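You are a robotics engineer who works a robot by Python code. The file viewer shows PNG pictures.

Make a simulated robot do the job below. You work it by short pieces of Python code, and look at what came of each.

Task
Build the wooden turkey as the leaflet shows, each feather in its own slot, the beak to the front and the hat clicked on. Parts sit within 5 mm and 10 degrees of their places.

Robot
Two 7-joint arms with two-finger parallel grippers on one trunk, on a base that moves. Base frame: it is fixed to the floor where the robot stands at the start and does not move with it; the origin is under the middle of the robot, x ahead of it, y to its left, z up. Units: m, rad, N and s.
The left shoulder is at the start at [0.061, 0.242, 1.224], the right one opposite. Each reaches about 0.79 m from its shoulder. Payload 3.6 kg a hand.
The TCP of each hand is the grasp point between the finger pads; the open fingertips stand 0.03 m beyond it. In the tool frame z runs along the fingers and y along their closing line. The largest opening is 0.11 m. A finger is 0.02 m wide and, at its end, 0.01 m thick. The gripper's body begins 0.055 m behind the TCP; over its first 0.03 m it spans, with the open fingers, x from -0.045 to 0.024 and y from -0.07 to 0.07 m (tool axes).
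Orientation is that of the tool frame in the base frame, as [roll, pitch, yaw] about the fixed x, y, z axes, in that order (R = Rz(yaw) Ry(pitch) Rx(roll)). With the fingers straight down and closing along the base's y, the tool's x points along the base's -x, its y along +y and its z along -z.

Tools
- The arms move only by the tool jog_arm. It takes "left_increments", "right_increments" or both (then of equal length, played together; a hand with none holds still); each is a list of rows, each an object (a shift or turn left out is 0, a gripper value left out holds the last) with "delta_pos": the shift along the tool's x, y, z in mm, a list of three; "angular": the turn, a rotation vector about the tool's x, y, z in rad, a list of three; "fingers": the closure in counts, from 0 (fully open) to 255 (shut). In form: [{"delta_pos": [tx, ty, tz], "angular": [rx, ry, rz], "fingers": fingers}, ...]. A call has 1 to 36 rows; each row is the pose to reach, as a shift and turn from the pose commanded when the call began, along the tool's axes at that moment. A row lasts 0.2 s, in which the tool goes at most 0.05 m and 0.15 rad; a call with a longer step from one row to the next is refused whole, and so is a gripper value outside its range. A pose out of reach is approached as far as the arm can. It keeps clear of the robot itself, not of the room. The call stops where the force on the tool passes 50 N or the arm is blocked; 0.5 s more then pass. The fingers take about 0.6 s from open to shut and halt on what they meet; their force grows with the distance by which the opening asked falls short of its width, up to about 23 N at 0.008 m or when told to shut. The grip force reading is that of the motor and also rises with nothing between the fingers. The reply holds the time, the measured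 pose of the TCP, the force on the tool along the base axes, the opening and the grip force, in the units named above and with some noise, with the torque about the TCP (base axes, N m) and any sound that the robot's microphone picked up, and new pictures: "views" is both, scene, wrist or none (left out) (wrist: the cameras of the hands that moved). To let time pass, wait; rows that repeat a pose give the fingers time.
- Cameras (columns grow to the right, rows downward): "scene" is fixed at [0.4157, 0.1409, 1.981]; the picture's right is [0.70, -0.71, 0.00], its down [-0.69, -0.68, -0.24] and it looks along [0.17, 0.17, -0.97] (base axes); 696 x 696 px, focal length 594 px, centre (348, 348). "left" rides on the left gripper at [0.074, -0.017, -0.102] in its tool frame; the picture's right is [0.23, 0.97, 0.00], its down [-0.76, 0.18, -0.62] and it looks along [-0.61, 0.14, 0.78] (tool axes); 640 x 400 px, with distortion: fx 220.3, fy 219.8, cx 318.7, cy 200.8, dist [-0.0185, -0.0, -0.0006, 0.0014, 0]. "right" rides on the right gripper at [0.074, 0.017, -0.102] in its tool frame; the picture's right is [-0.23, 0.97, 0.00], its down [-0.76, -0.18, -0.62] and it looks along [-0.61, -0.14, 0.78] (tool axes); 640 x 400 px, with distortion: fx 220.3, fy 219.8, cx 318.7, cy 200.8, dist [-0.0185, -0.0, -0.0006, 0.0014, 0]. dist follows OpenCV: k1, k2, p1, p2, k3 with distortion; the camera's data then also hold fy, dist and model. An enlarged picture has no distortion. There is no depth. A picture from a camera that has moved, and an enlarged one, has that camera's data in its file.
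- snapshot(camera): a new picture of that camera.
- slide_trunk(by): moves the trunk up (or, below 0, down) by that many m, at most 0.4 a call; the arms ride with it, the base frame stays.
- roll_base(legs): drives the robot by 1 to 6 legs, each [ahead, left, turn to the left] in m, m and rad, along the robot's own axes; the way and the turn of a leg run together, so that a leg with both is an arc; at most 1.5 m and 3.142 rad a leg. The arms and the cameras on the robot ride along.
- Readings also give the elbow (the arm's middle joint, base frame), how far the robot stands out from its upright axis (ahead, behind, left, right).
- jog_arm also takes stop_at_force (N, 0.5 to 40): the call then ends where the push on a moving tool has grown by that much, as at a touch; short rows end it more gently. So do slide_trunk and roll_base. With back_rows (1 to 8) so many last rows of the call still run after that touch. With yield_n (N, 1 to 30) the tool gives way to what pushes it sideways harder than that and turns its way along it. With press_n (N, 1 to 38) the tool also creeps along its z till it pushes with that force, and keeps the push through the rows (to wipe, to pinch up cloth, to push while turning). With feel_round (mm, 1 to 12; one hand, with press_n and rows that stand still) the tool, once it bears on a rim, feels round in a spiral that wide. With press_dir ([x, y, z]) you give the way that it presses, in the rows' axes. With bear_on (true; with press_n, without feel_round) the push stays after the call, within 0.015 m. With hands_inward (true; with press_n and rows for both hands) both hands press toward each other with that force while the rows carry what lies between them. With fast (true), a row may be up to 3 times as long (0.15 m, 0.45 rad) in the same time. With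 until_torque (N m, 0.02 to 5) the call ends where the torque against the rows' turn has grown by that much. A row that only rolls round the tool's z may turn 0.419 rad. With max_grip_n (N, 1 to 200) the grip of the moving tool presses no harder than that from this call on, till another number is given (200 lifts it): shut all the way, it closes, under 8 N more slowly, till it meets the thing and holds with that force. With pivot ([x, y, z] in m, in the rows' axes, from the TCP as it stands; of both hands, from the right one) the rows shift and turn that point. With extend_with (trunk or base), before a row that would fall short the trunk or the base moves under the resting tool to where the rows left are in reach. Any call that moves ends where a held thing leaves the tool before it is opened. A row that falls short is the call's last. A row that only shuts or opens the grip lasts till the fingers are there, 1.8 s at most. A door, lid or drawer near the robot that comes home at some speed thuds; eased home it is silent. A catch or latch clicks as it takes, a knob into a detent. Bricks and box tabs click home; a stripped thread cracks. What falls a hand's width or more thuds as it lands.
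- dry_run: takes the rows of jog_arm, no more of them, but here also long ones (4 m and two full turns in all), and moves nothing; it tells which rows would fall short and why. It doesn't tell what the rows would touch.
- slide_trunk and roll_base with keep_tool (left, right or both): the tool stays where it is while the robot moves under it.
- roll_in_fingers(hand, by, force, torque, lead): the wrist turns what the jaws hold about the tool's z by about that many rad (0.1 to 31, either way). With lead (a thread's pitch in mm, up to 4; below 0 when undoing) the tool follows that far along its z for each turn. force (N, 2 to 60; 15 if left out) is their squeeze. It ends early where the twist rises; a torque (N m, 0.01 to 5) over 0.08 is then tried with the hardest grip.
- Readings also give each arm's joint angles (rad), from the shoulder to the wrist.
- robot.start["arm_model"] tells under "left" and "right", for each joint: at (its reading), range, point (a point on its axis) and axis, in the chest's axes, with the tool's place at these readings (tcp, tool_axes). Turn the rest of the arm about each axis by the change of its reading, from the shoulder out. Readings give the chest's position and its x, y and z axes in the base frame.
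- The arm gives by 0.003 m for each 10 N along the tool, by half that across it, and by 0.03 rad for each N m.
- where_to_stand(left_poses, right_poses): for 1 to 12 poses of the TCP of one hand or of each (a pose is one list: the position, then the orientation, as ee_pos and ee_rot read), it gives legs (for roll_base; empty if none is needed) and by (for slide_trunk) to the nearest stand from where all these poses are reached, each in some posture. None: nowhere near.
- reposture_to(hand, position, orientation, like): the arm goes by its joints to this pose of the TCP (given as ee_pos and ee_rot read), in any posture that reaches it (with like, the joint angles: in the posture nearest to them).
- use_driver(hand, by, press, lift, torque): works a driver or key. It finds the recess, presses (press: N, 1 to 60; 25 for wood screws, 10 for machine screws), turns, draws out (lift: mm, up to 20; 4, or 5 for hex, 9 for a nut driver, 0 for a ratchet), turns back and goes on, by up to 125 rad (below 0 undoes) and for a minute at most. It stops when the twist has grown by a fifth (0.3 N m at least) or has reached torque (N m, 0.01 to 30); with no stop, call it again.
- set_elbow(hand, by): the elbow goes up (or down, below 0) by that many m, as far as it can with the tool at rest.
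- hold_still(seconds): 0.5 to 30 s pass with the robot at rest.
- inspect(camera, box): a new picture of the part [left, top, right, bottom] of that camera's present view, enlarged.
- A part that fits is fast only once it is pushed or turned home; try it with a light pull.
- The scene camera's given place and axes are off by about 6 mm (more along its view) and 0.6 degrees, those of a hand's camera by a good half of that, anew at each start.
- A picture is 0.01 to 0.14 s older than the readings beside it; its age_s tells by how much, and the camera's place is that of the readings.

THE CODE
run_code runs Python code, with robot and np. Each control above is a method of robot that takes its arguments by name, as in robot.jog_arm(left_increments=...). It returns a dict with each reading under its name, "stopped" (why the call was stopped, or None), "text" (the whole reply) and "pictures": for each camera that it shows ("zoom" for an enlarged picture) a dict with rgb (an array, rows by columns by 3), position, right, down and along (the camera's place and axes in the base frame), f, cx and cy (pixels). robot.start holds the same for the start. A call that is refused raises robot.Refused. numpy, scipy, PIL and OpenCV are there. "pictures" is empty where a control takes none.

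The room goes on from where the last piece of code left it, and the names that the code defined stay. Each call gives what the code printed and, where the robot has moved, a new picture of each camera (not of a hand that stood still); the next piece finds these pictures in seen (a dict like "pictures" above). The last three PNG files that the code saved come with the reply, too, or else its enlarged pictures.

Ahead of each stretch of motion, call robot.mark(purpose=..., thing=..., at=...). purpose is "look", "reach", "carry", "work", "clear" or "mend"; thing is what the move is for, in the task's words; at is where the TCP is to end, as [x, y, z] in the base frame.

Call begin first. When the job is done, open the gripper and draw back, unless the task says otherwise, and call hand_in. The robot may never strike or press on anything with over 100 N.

Request:
begin()

```text
The code runs in /workdir/runs/start0.
time: 0.0
left_ee_pos: [0.2791, 0.3987, 1.2121]
left_ee_rot: [3.139, 0.002, 3.141]
left_contact_force: [-0.8, -0.1, 0.3]
left_torque: [0.02, 0.01, 0.03]
left_opening: 0.1099
left_grip_force: 0.0
left_joint angles: [0.504, 2.47, -0.253, 2.213, 2.861, -1.562, 0.686]
left_elbow: [-0.0033, 0.4413, 1.4544]
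right_ee_pos: [0.4355, 0.0068, 1.1736]
right_ee_rot: [-3.141, -0.001, 3.139]
right_contact_force: [-0.2, -0.1, -0.3]
right_torque: [0.0, -0.01, -0.02]
right_opening: 0.1104
right_grip_force: 0.1
right_joint angles: [2.117, 0.178, -1.66, 1.543, -1.766, 1.918, -2.416]
right_elbow: [0.3457, -0.2691, 1.3521]
trunk travel left (down, up): [-0.339, 0.424]
robot x, y, heading: [-0.0029, -0.0003, -0.002]
stands out: [0.495, 0.27, 0.514, 0.327]
chest position: [0.0406, 0.0009, 1.2259]
chest axes: [[0.9934, 0.0, -0.1149], [0.0, 1.0, -0.0002], [0.1149, 0.0002, 0.9934]]
at 0 s; pictures: scene, right, left
```

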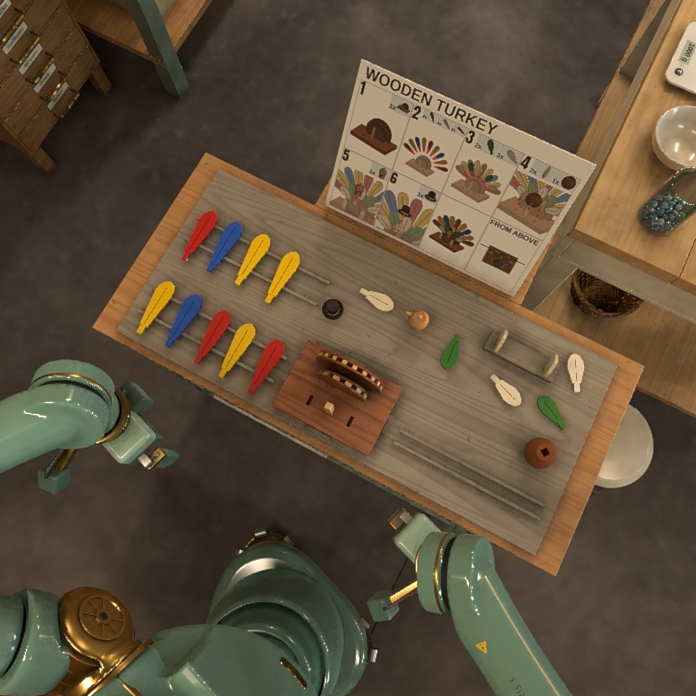

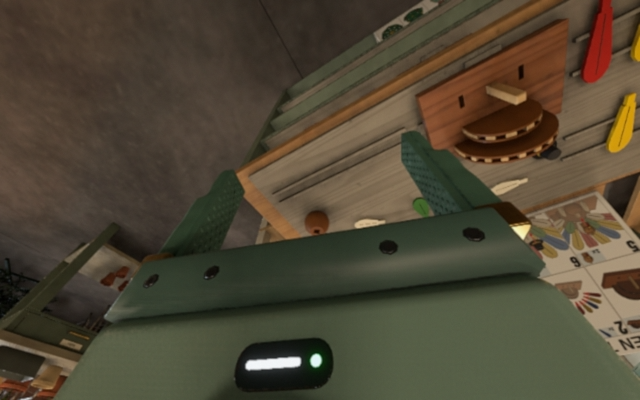

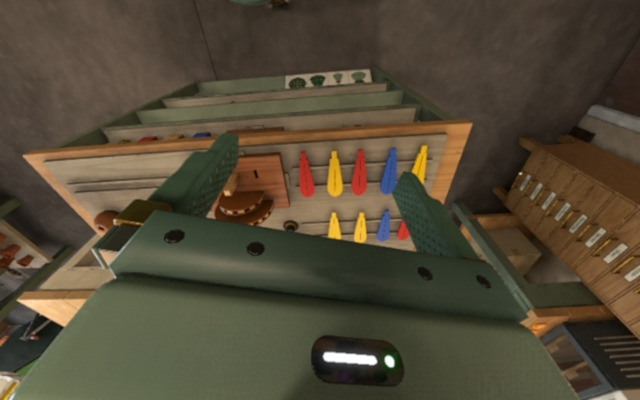

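```python
from PIL import Image
import json
def save(p,name,scale=1):
    im=Image.fromarray(p['rgb'])
    if scale!=1: im=im.resize((int(im.width*scale),int(im.height*scale)),Image.LANCZOS)
    im.save(name)
r=robot.inspect(camera='scene',box=[320,50,610,310])
print(r['text'])
z=r['pictures']['zoom']; print({k:v for k,v in z.items() if k!='rgb'}, z['rgb'].shape)
print({k:(v if k!='pictures' else None) for k,v in robot.start.items()})
```

```text
2.40 times; it has an f, cx and cy of its own
{'position': array([0.4157, 0.1409, 1.981 ]), 'right': array([ 0.7019, -0.7123,  0.    ]), 'down': array([-0.6923, -0.6822, -0.2353]), 'along': array([ 0.1676,  0.1652, -0.9719]), 'f': 1425.9, 'cx': 67.2, 'cy': 751.2, 'age_s': 0.076} (696, 696, 3)
{'stopped': None, 'text': 'time: 0.0\nleft_ee_pos: [0.2791, 0.3987, 1.2121]\nleft_ee_rot: [3.139, 0.002, 3.141]\nleft_contact_force: [-0.8, -0.1, 0.3]\nleft_torque: [0.02, 0.01, 0.03]\nleft_opening: 0.1099\nleft_grip_force: 0.0\nleft_joint angles: [0.504, 2.47, -0.253, 2.213, 2.861, -1.562, 0.686]\nleft_elbow: [-0.0033, 0.4413, 1.4544]\nright_ee_pos: [0.4355, 0.0068, 1.1736]\nright_ee_rot: [-3.141, -0.001, 3.139]\nright_contact_force: [-0.2, -0.1, -0.3]\nright_torque: [0.0, -0.01, -0.02]\nright_opening: 0.1104\nright_grip_force: 0.1\nright_joint angles: [2.117, 0.178, -1.66, 1.543, -1.766, 1.918, -2.416]\nright_elbow: [0.3457, -0.2691, 1.3521]\ntrunk travel left (down, up): [-0.339, 0.424]\nrobot x, y, heading: [-0.0029, -0.0003, -0.002]\nstands out: [0.495, 0.27, 0.514, 0.327]\nchest position: [0.0406, 0.0009, 1.2259]\nchest axes: [[0.9934, 0.0, -0.1149], [0.0, 1.0, -0.0002], [0.1149, 0.0002, 0.9934]]', 'time': 0.0, 'left_ee_pos': [0.2791, 0.3987, 1.2121], 'left_ee_rot': [3.139, 0.002, 3.141], 'left_contact_force': [-0.8, -0.1, 0.3], 'left_torque':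 [0.02, 0.01, 0.03], 'left_opening': 0.1099, 'left_grip_force': 0.0, 'left_joint angles': [0.504, 2.47, -0.253, 2.213, 2.861, -1.562, 0.686], 'left_elbow': [-0.0033, 0.4413, 1.4544], 'right_ee_pos': [0.4355, 0.0068, 1.1736], 'right_ee_rot': [-3.141, -0.001, 3.139], 'right_contact_force': [-0.2, -0.1, -0.3], 'right_torque': [0.0, -0.01, -0.02], 'right_opening': 0.1104, 'right_grip_force': 0.1, 'right_joint angles': [2.117, 0.178, -1.66, 1.543, -1.766, 1.918, -2.416], 'right_elbow': [0.3457, -0.2691, 1.3521], 'trunk travel left (down, up)': [-0.339, 0.424], 'robot x, y, heading': [-0.0029, -0.0003, -0.002], 'stands out': [0.495, 0.27, 0.514, 0.327], 'chest position': [0.0406, 0.0009, 1.2259], 'chest axes': [[0.9934, 0.0, -0.1149], [0.0, 1.0, -0.0002], [0.1149, 0.0002, 0.9934]], 'pictures': None, 'arm_model': {'left': {'at': [0.50527, 2.46999, -0.25395, 2.21378, 2.8599, -1.56277, 0.68522], 'range': [[-1.15192, 2.96706], [-0.40143, 2.56563], [-2.56563, 2.56563], [0.03491, 2.51327], [-2.86234, 2.86234], [-2.86234, 2.86234], [-3.00197, 3.00197]], 'point': [[0.0195, 0.1735, 0.0002], [0.0195, 0.2415, 0.0003], [-0.016, 0.2997, 0.0644], [-0.0719, 0.4413, 0.2237], [0.0244, 0.4394, 0.2321], [0.2135, 0.3972, 0.2037], [0.2199, 0.3972, 0.1491]], 'axis': [[0.0, -1.0, -0.0002], [0.8749, -0.0001, 0.4843], [0.3791, -0.6221, -0.685], [0.0719, 0.7578, -0.6485], [-0.9656, 0.2157, 0.145], [-0.6029, -0.6707, 0.4321], [-0.1164, -0.0013, 0.9932]], 'slides': [False, False, False, False, False, False, False], 'tcp': [0.2356, 0.3974, 0.015], 'tool_axes': [[-0.9932, 0.0007, -0.1164], [0.0005, 1.0, 0.0013], [0.1164, 0.0013, -0.9932]]}, 'right': {'at': [2.11621, 0.17855, -1.65981, 1.54252, -1.76592, 1.91777, -2.41519], 'range': [[-1.15192, 2.96706], [-0.40143, 2.56563], [-2.56563, 2.56563], [0.03491, 2.51327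], [-2.86234, 2.86234], [-2.86234, 2.86234], [-3.00197, 3.00197]], 'point': [[0.0195, -0.1739, 0.0002], [0.0195, -0.2419, 0.0002], [0.0982, -0.2585, 0.048], [0.2877, -0.2688, 0.16], [0.3324, -0.1849, 0.1777], [0.3757, 0.006, 0.1837], [0.382, 0.006, 0.1291]], 'axis': [[0.0, -1.0, -0.0002], [0.5191, 0.0002, -0.8547], [0.8411, -0.1777, 0.5109], [-0.5036, 0.0873, 0.8595], [0.221, 0.9748, 0.0305], [-0.5144, 0.6473, -0.5625], [0.1143, 0.0003, -0.9934]], 'slides': [False, False, False, False, False, False, False], 'tcp': [0.3974, 0.006, -0.0051], 'tool_axes': [[-0.9934, -0.0002, -0.1143], [-0.0003, 1.0, 0.0003], [0.1143, 0.0003, -0.9934]]}}}
at 0 s; pictures: 002_zoom.png
```

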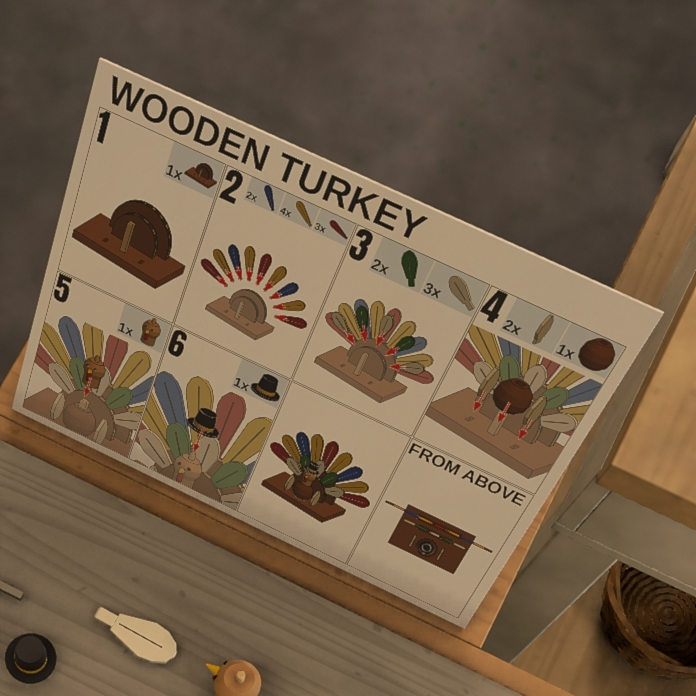

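```python
def zoom(cam,box,name=None,scale=1):
    r=robot.inspect(camera=cam,box=box)
    z=r['pictures']['zoom']
    if name: save(z,name,scale)
    return z
Z={}
Z['s2']=zoom('scene',[395,120,465,190],'s2.png',1.4)
Z['s3']=zoom('scene',[445,145,515,215],'s3.png',1.4)
Z['s4']=zoom('scene',[495,165,585,255],'s4.png',1.4)
```

```text
at 0 s; pictures: s2.png, s3.png, s4.png
```

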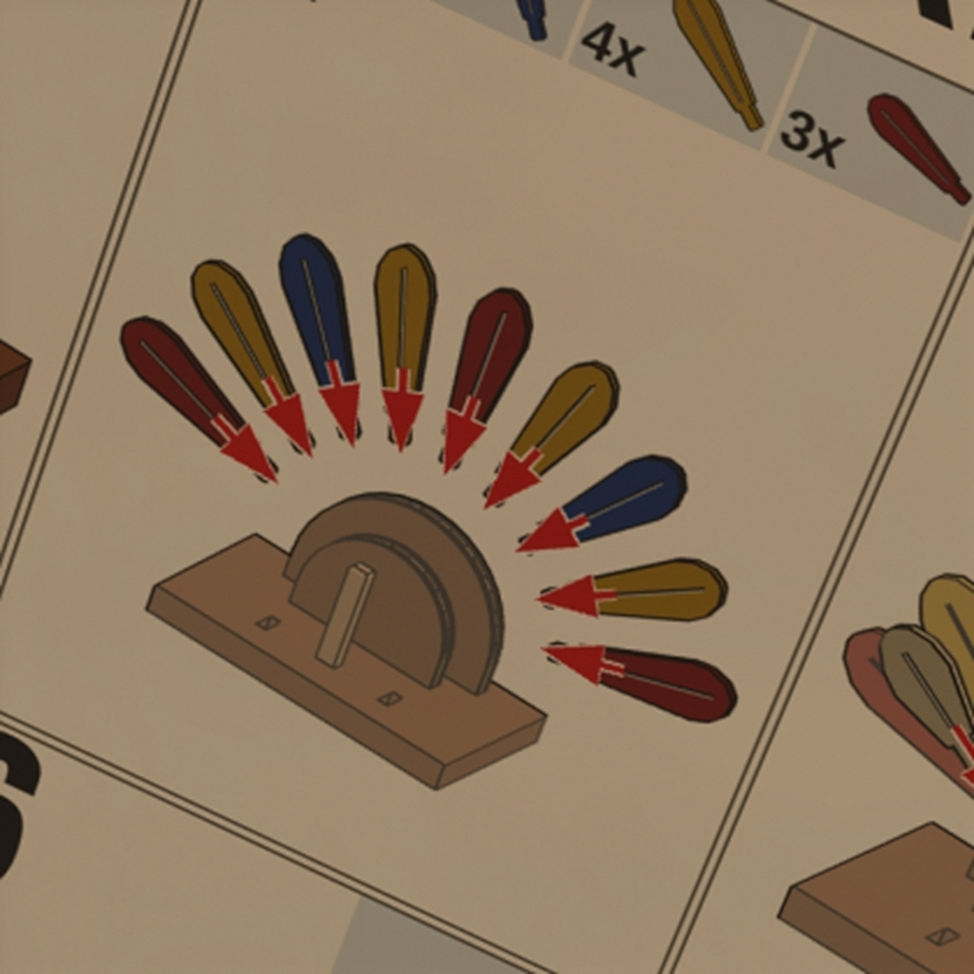

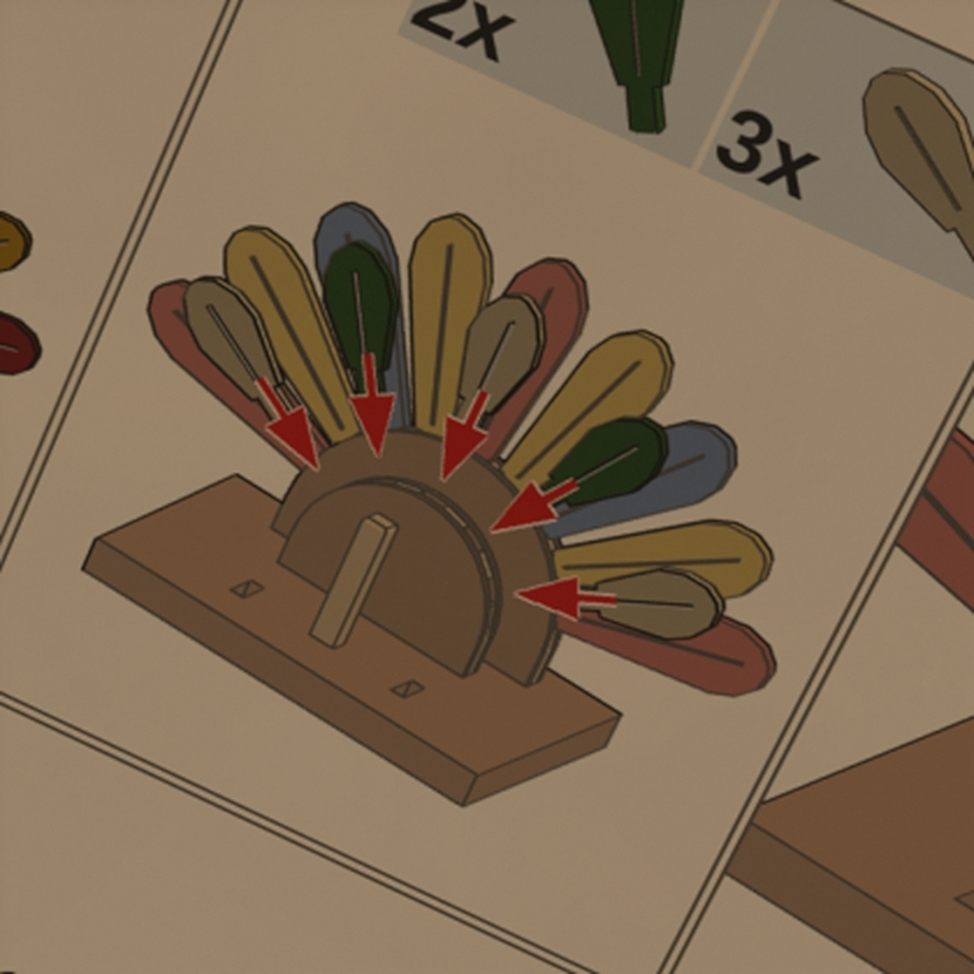

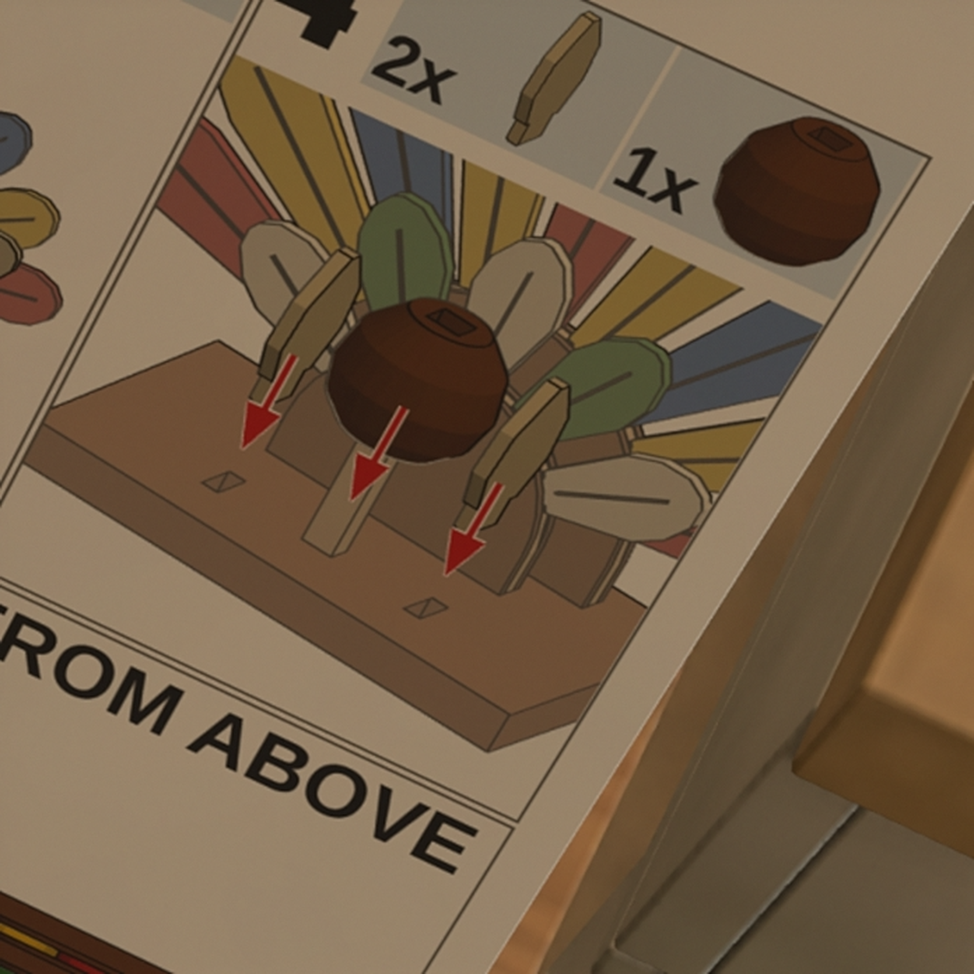

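```python
Z['s56']=zoom('scene',[325,150,445,270],'s56.png',1.4)
Z['s7']=zoom('scene',[420,200,490,270],'s7.png',1.4)
Z['s8']=zoom('scene',[465,220,535,290],'s8.png',1.4)
```

```text
at 0 s; pictures: s56.png, s7.png, s8.png
```

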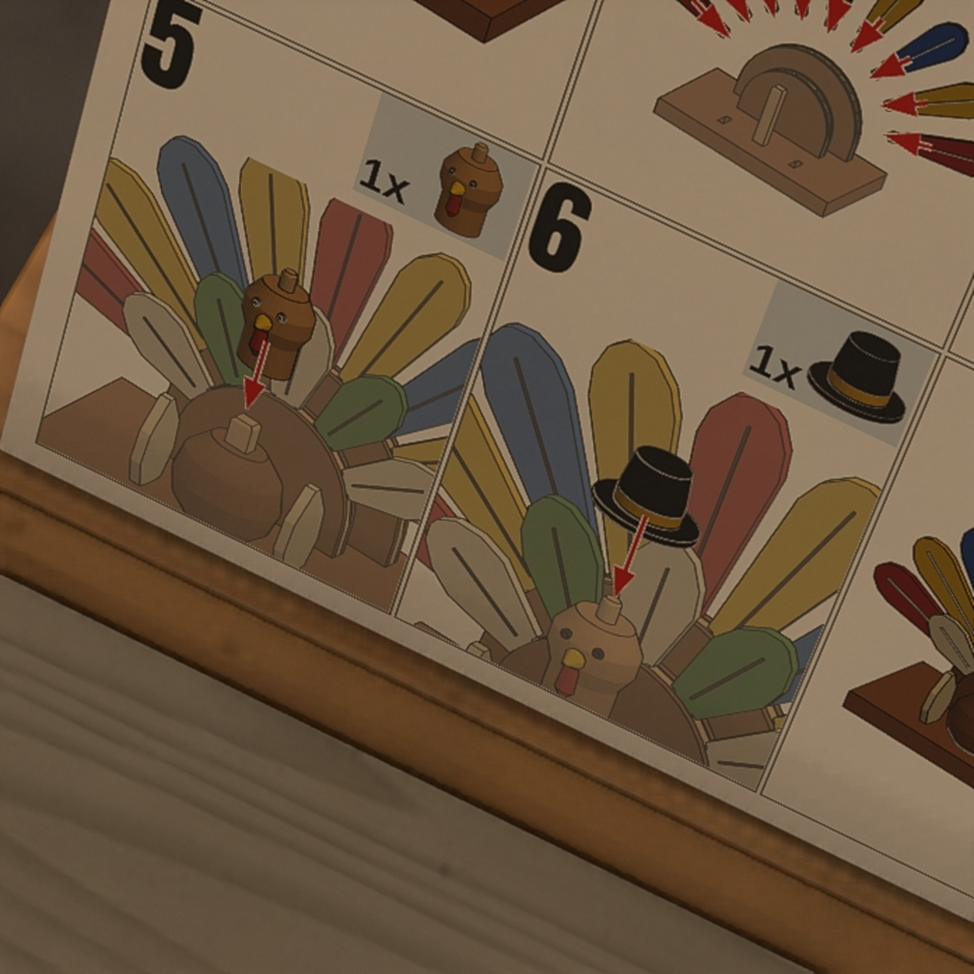

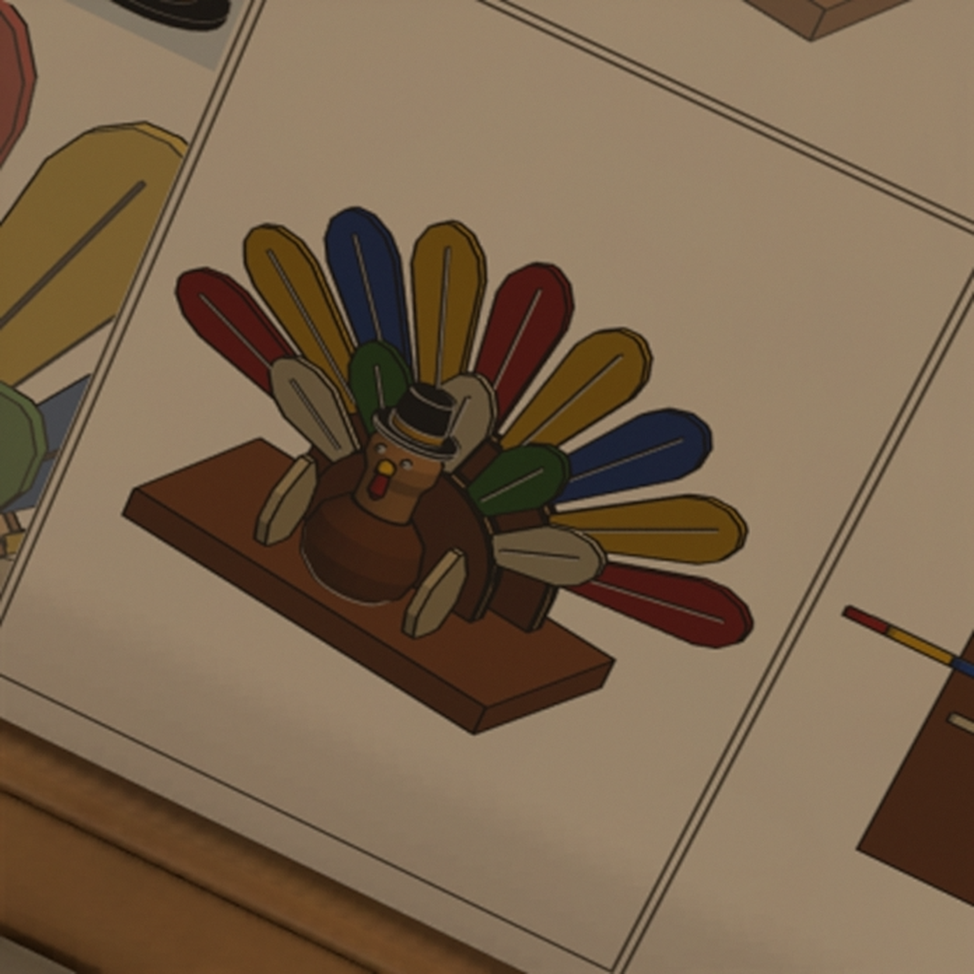

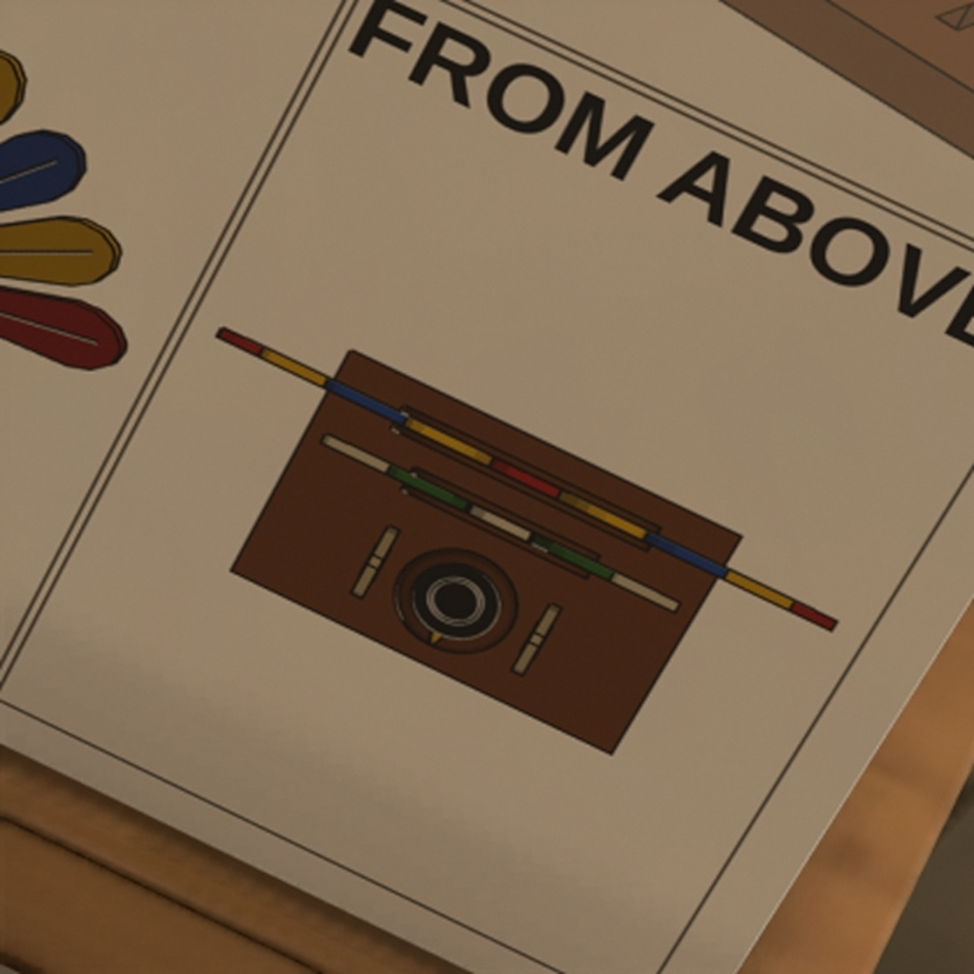

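```python
Z['stand']=zoom('scene',[270,325,410,465],'stand.png',1.4)
Z['L']=zoom('scene',[120,190,330,400],'L.png',1.4)
Z['R']=zoom('scene',[400,290,610,500],'R.png',1.4)
```

```text
at 0 s; pictures: stand.png, L.png, R.png
```

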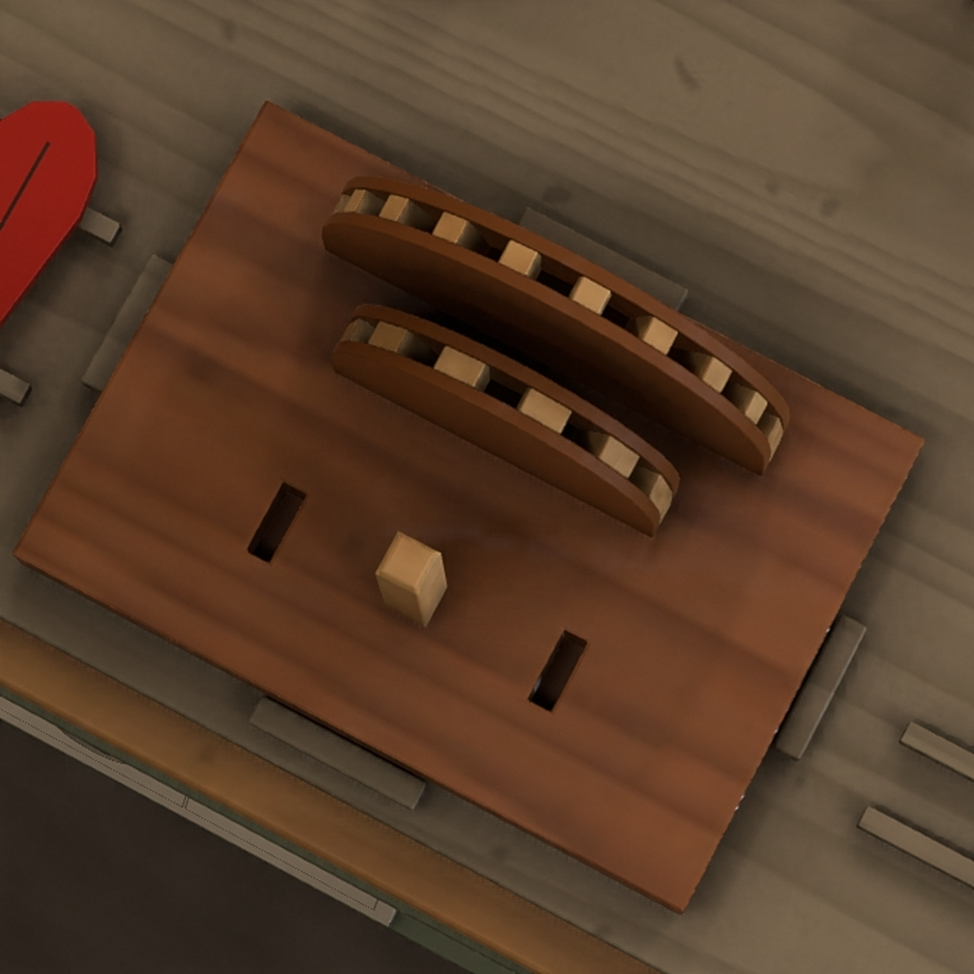

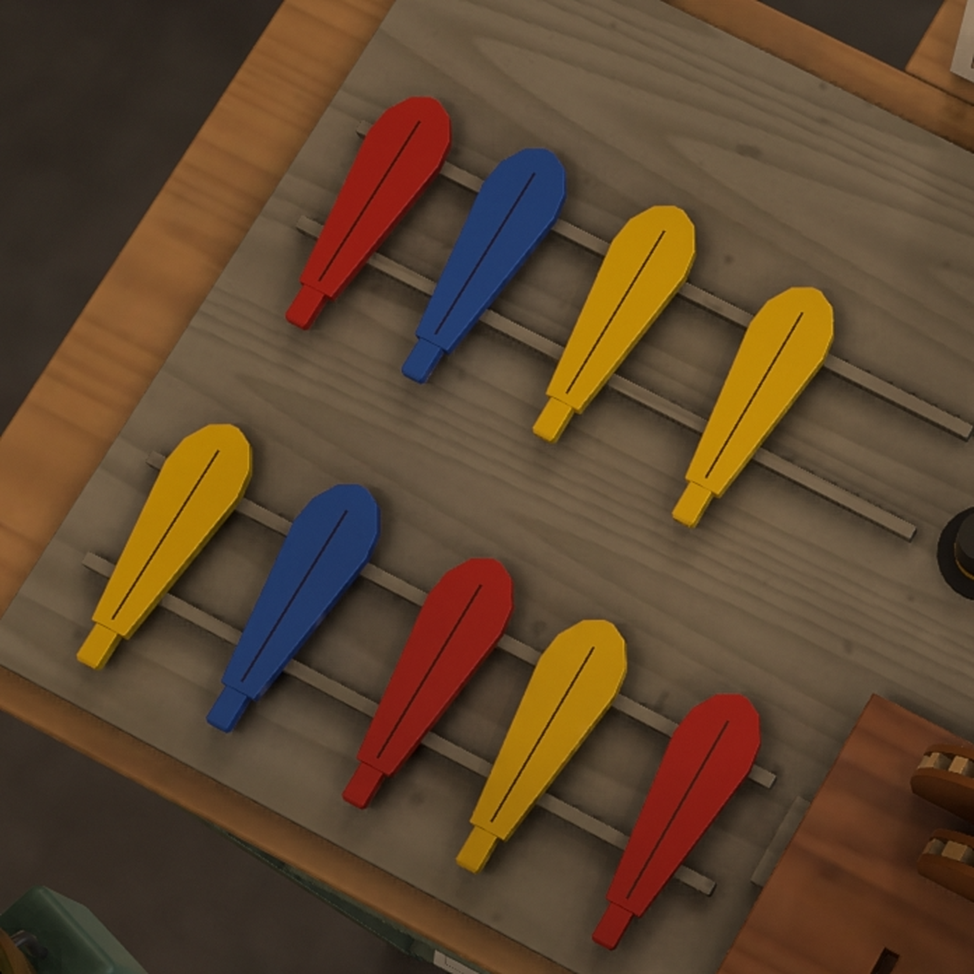

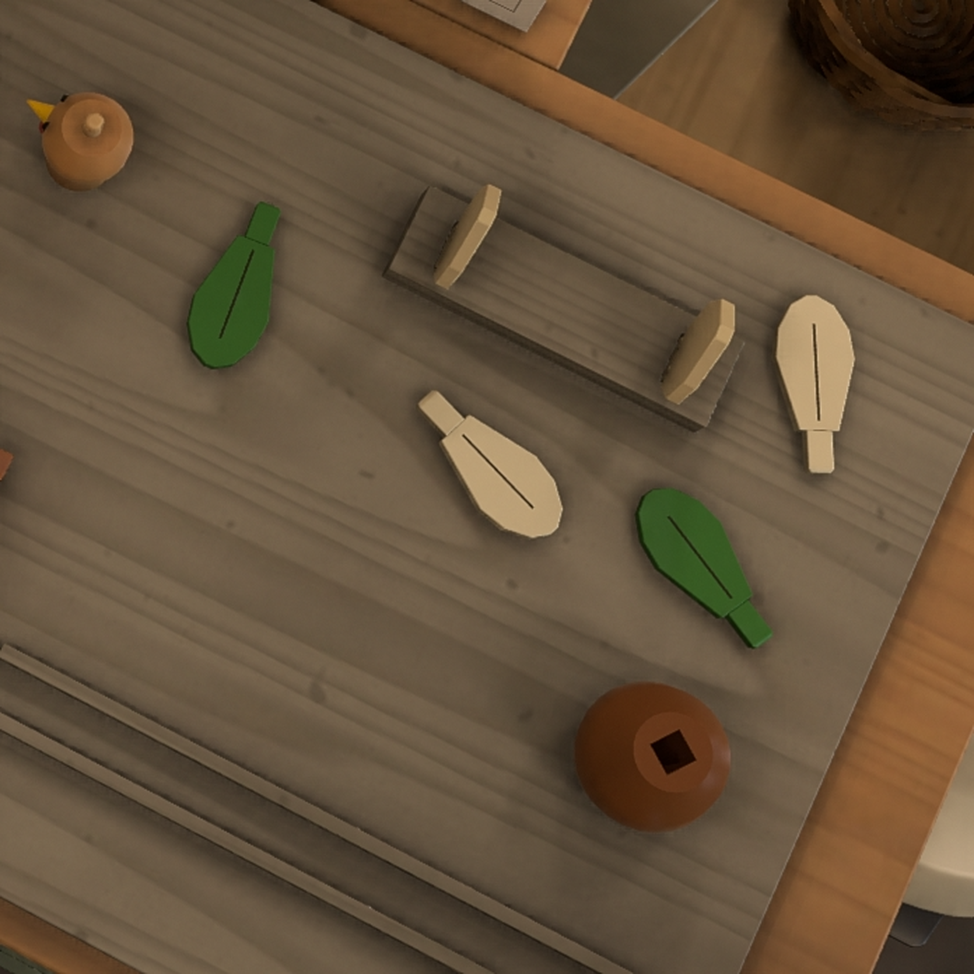

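```python
Z['rs']=zoom('right',[410,10,580,180],'rs.png',1.4)
Z['ls']=zoom('left',[200,130,320,250],'ls.png',1.4)
Z['lf']=zoom('left',[290,120,440,270],'lf.png',1.4)
for k in ['rs','ls','lf']:
    print({a:b for a,b in Z[k].items() if a!='rgb'},Z[k]['rgb'].shape)
```

```text
{'position': array([0.3633, 0.0241, 1.2761]), 'right': array([ 2.267e-01,  9.740e-01, -4.000e-04]), 'down': array([ 0.7631, -0.1774,  0.6215]), 'along': array([ 0.6052, -0.1413, -0.7834]), 'f': 491.8, 'cx': -84.7, 'cy': 443.3, 'age_s': 0.042} (397, 640, 3)
{'position': array([0.2053, 0.3792, 1.3151]), 'right': array([-2.275e-01,  9.738e-01,  2.000e-04]), 'down': array([0.761 , 0.1776, 0.6241]), 'along': array([ 0.6076,  0.1422, -0.7814]), 'f': 720.6, 'cx': 513.8, 'cy': 233.8, 'age_s': 0.047} (397, 640, 3)
{'position': array([0.2053, 0.3792, 1.3151]), 'right': array([-2.275e-01,  9.738e-01,  2.000e-04]), 'down': array([0.761 , 0.1776, 0.6241]), 'along': array([ 0.6076,  0.1422, -0.7814]), 'f': 577.8, 'cx': 197.7, 'cy': 213.5, 'age_s': 0.047} (397, 640, 3)
at 0 s; pictures: rs.png, ls.png, lf.png
```

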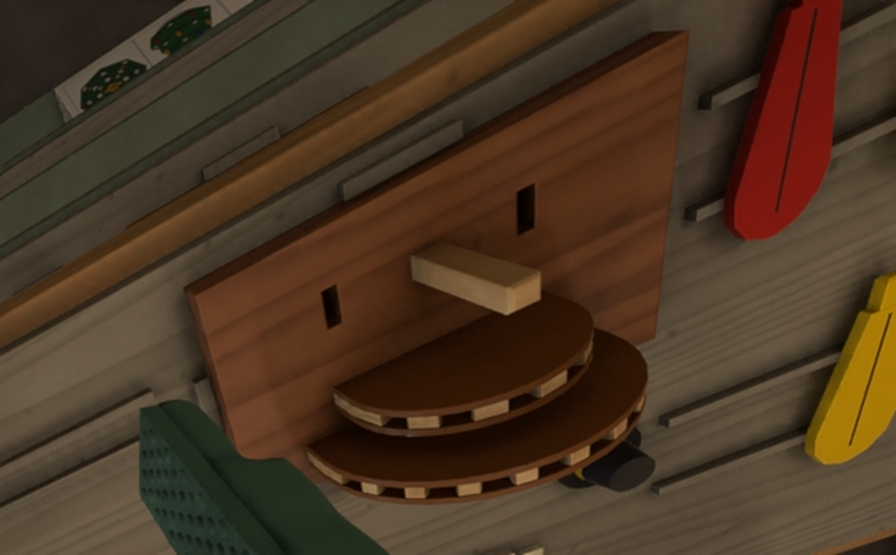

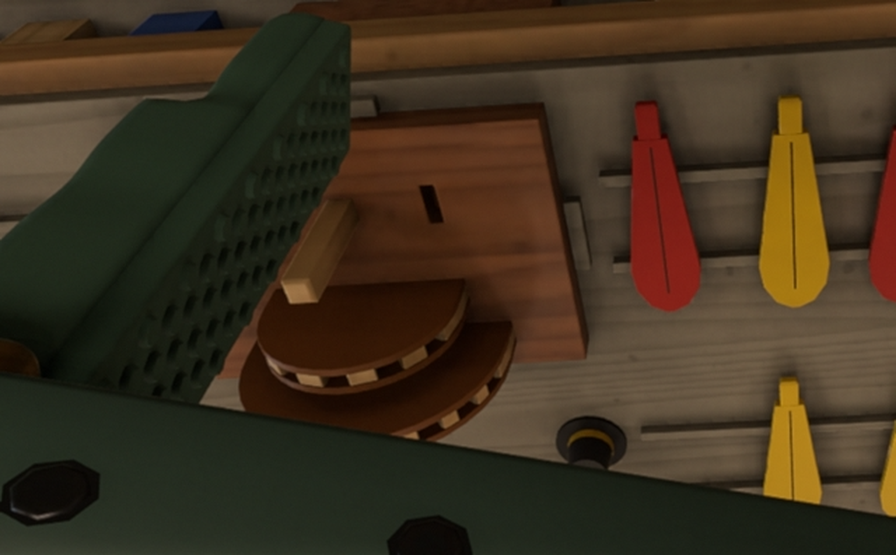

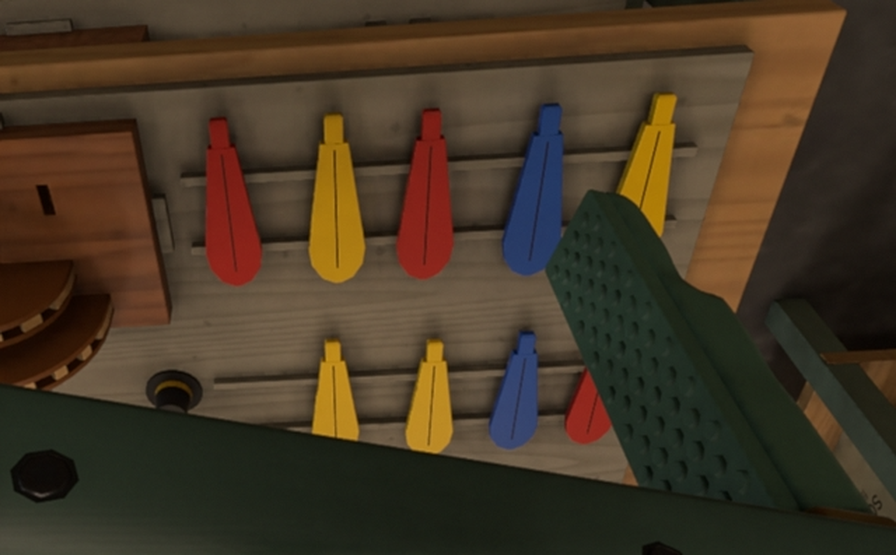

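```python
np.set_printoptions(precision=4,suppress=True,linewidth=160)
from scipy.spatial.transform import Rotation as Rot
from scipy.optimize import least_squares
import cv2
def ray(p,u,v,s=1.4):
    u=(u+0.5)/s-0.5; v=(v+0.5)/s-0.5
    d=np.array(p['along'])+np.array(p['right'])*(u-p['cx'])/p['f']+np.array(p['down'])*(v-p['cy'])/p['f']
    return np.array(p['position'],float),d/np.linalg.norm(d)
def tri(rays):
    A=np.zeros((3,3));b=np.zeros(3)
    for o,d in rays:
        M=np.eye(3)-np.outer(d,d);A+=M;b+=M@o
    x=np.linalg.solve(A,b)
    return x,[float(np.round(np.linalg.norm(np.cross(x-o,d))*1000,1)) for o,d in rays]
def onz(p,u,v,z,s=1.4):
    o,d=ray(p,u,v,s); return o+d*(z-o[2])/d[2]
def proj(p,X,s=1.4):
    X=np.atleast_2d(X)-np.array(p['position'])
    zz=X@np.array(p['along'])
    u=X@np.array(p['right'])/zz*p['f']+p['cx']; v=X@np.array(p['down'])/zz*p['f']+p['cy']
    return np.stack([(u+0.5)*s-0.5,(v+0.5)*s-0.5],1)
pts={'D':{'stand':(15,553),'rs':(688,33),'ls':(540,120)},
'A':{'stand':(266,101),'rs':(655,340),'ls':(584,358)},
'C':{'stand':(683,910),'rs':(196,294)},
'sl':{'stand':(277,522),'rs':(526,208),'ls':(431,204)},
'sr':{'stand':(559,671),'rs':(331,306)},
'post':{'stand':(409,562),'rs':(522,293),'ls':(299,290)}}
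for k,v in pts.items():
    print(k,tri([ray(Z[c],*uv) for c,uv in v.items()]))
    if len(v)==3:
        for a,b in [('stand','rs'),('stand','ls'),('rs','ls')]:
            print('   ',a,b,tri([ray(Z[c],*v[c]) for c in (a,b)]))
```

```text
D (array([0.427 , 0.3486, 0.9048]), [2.0, 1.9, 0.1])
    stand rs (array([0.427 , 0.3484, 0.9051]), [1.9, 1.9])
    stand ls (array([0.4289, 0.3486, 0.9014]), [0.1, 0.1])
    rs ls (array([0.4256, 0.3486, 0.906 ]), [0.7, 0.7])
A (array([0.5594, 0.3883, 0.9069]), [1.1, 1.0, 0.2])
    stand rs (array([0.5594, 0.3883, 0.907 ]), [1.1, 1.1])
    stand ls (array([0.5606, 0.3882, 0.9053]), [0.0, 0.0])
    rs ls (array([0.5582, 0.3881, 0.9079]), [0.1, 0.1])
C (array([0.4855, 0.1599, 0.8973]), [0.6, 0.6])
sl (array([0.4808, 0.3045, 0.9064]), [1.9, 2.3, 0.7])
    stand rs (array([0.4811, 0.306 , 0.9033]), [1.9, 1.9])
    stand ls (array([0.4824, 0.3043, 0.9055]), [0.7, 0.7])
    rs ls (array([0.479 , 0.3039, 0.908 ]), [1.2, 1.2])
sr (array([0.5063, 0.2259, 0.9007]), [1.1, 1.1])
post (array([0.4931, 0.2643, 0.971 ]), [1.5, 1.7, 0.7])
    stand rs (array([0.4936, 0.2657, 0.9681]), [1.3, 1.3])
    stand ls (array([0.4941, 0.2642, 0.9709]), [0.7, 0.7])
    rs ls (array([0.4917, 0.2639, 0.972 ]), [0.8, 0.8])
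at 0 s; pictures: none, as the robot has not moved
```

```python
def zavg(cam,box,n=4,name=None,scale=1.4):
    zs=[robot.inspect(camera=cam,box=box)['pictures']['zoom'] for _ in range(n)]
    z=dict(zs[0]); z['rgb']=np.clip(np.mean([q['rgb'].astype(float) for q in zs],0),0,255).astype(np.uint8)
    for k in ['position','right','down','along']: z[k]=np.mean([q[k] for q in zs],0)
    if name: save(z,name,scale)
    return z
def bright(p,g=0.7):
    q=dict(p); q['rgb']=(255*(p['rgb']/255.)**g).astype(np.uint8); return q
Z['arc']=zavg('scene',[310,335,390,415]); save(bright(Z['arc']),'arc.png',1.4)
Z['rarc']=zavg('right',[450,85,570,160]); save(bright(Z['rarc']),'rarc.png',2)
Z['hh']=zavg('scene',[315,255,435,375]); save(bright(Z['hh']),'hh.png',1.4)
for k in ['arc','rarc','hh']:
    print({a:b for a,b in Z[k].items() if a!='rgb'},Z[k]['rgb'].shape)
```

```text
{'position': array([0.4157, 0.1409, 1.981 ]), 'right': array([ 0.7019, -0.7123,  0.    ]), 'down': array([-0.6923, -0.6822, -0.2353]), 'along': array([ 0.1676,  0.1652, -0.9719]), 'f': 5168.9, 'cx': 330.6, 'cy': 113.1, 'age_s': 0.076} (696, 696, 3)
{'position': array([0.3633, 0.0241, 1.2761]), 'right': array([ 0.2267,  0.974 , -0.0004]), 'down': array([ 0.7631, -0.1774,  0.6215]), 'along': array([ 0.6052, -0.1413, -0.7834]), 'f': 1120.2, 'cx': -670.8, 'cy': 605.4, 'age_s': 0.042} (397, 640, 3)
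{'position': array([0.4157, 0.1409, 1.981 ]), 'right': array([ 0.7019, -0.7123,  0.    ]), 'down': array([-0.6923, -0.6822, -0.2353]), 'along': array([ 0.1676,  0.1652, -0.9719]), 'f': 3445.9, 'cx': 191.4, 'cy': 539.4, 'age_s': 0.076} (696, 696, 3)
at 0 s; pictures: arc.png, rarc.png, hh.png
```

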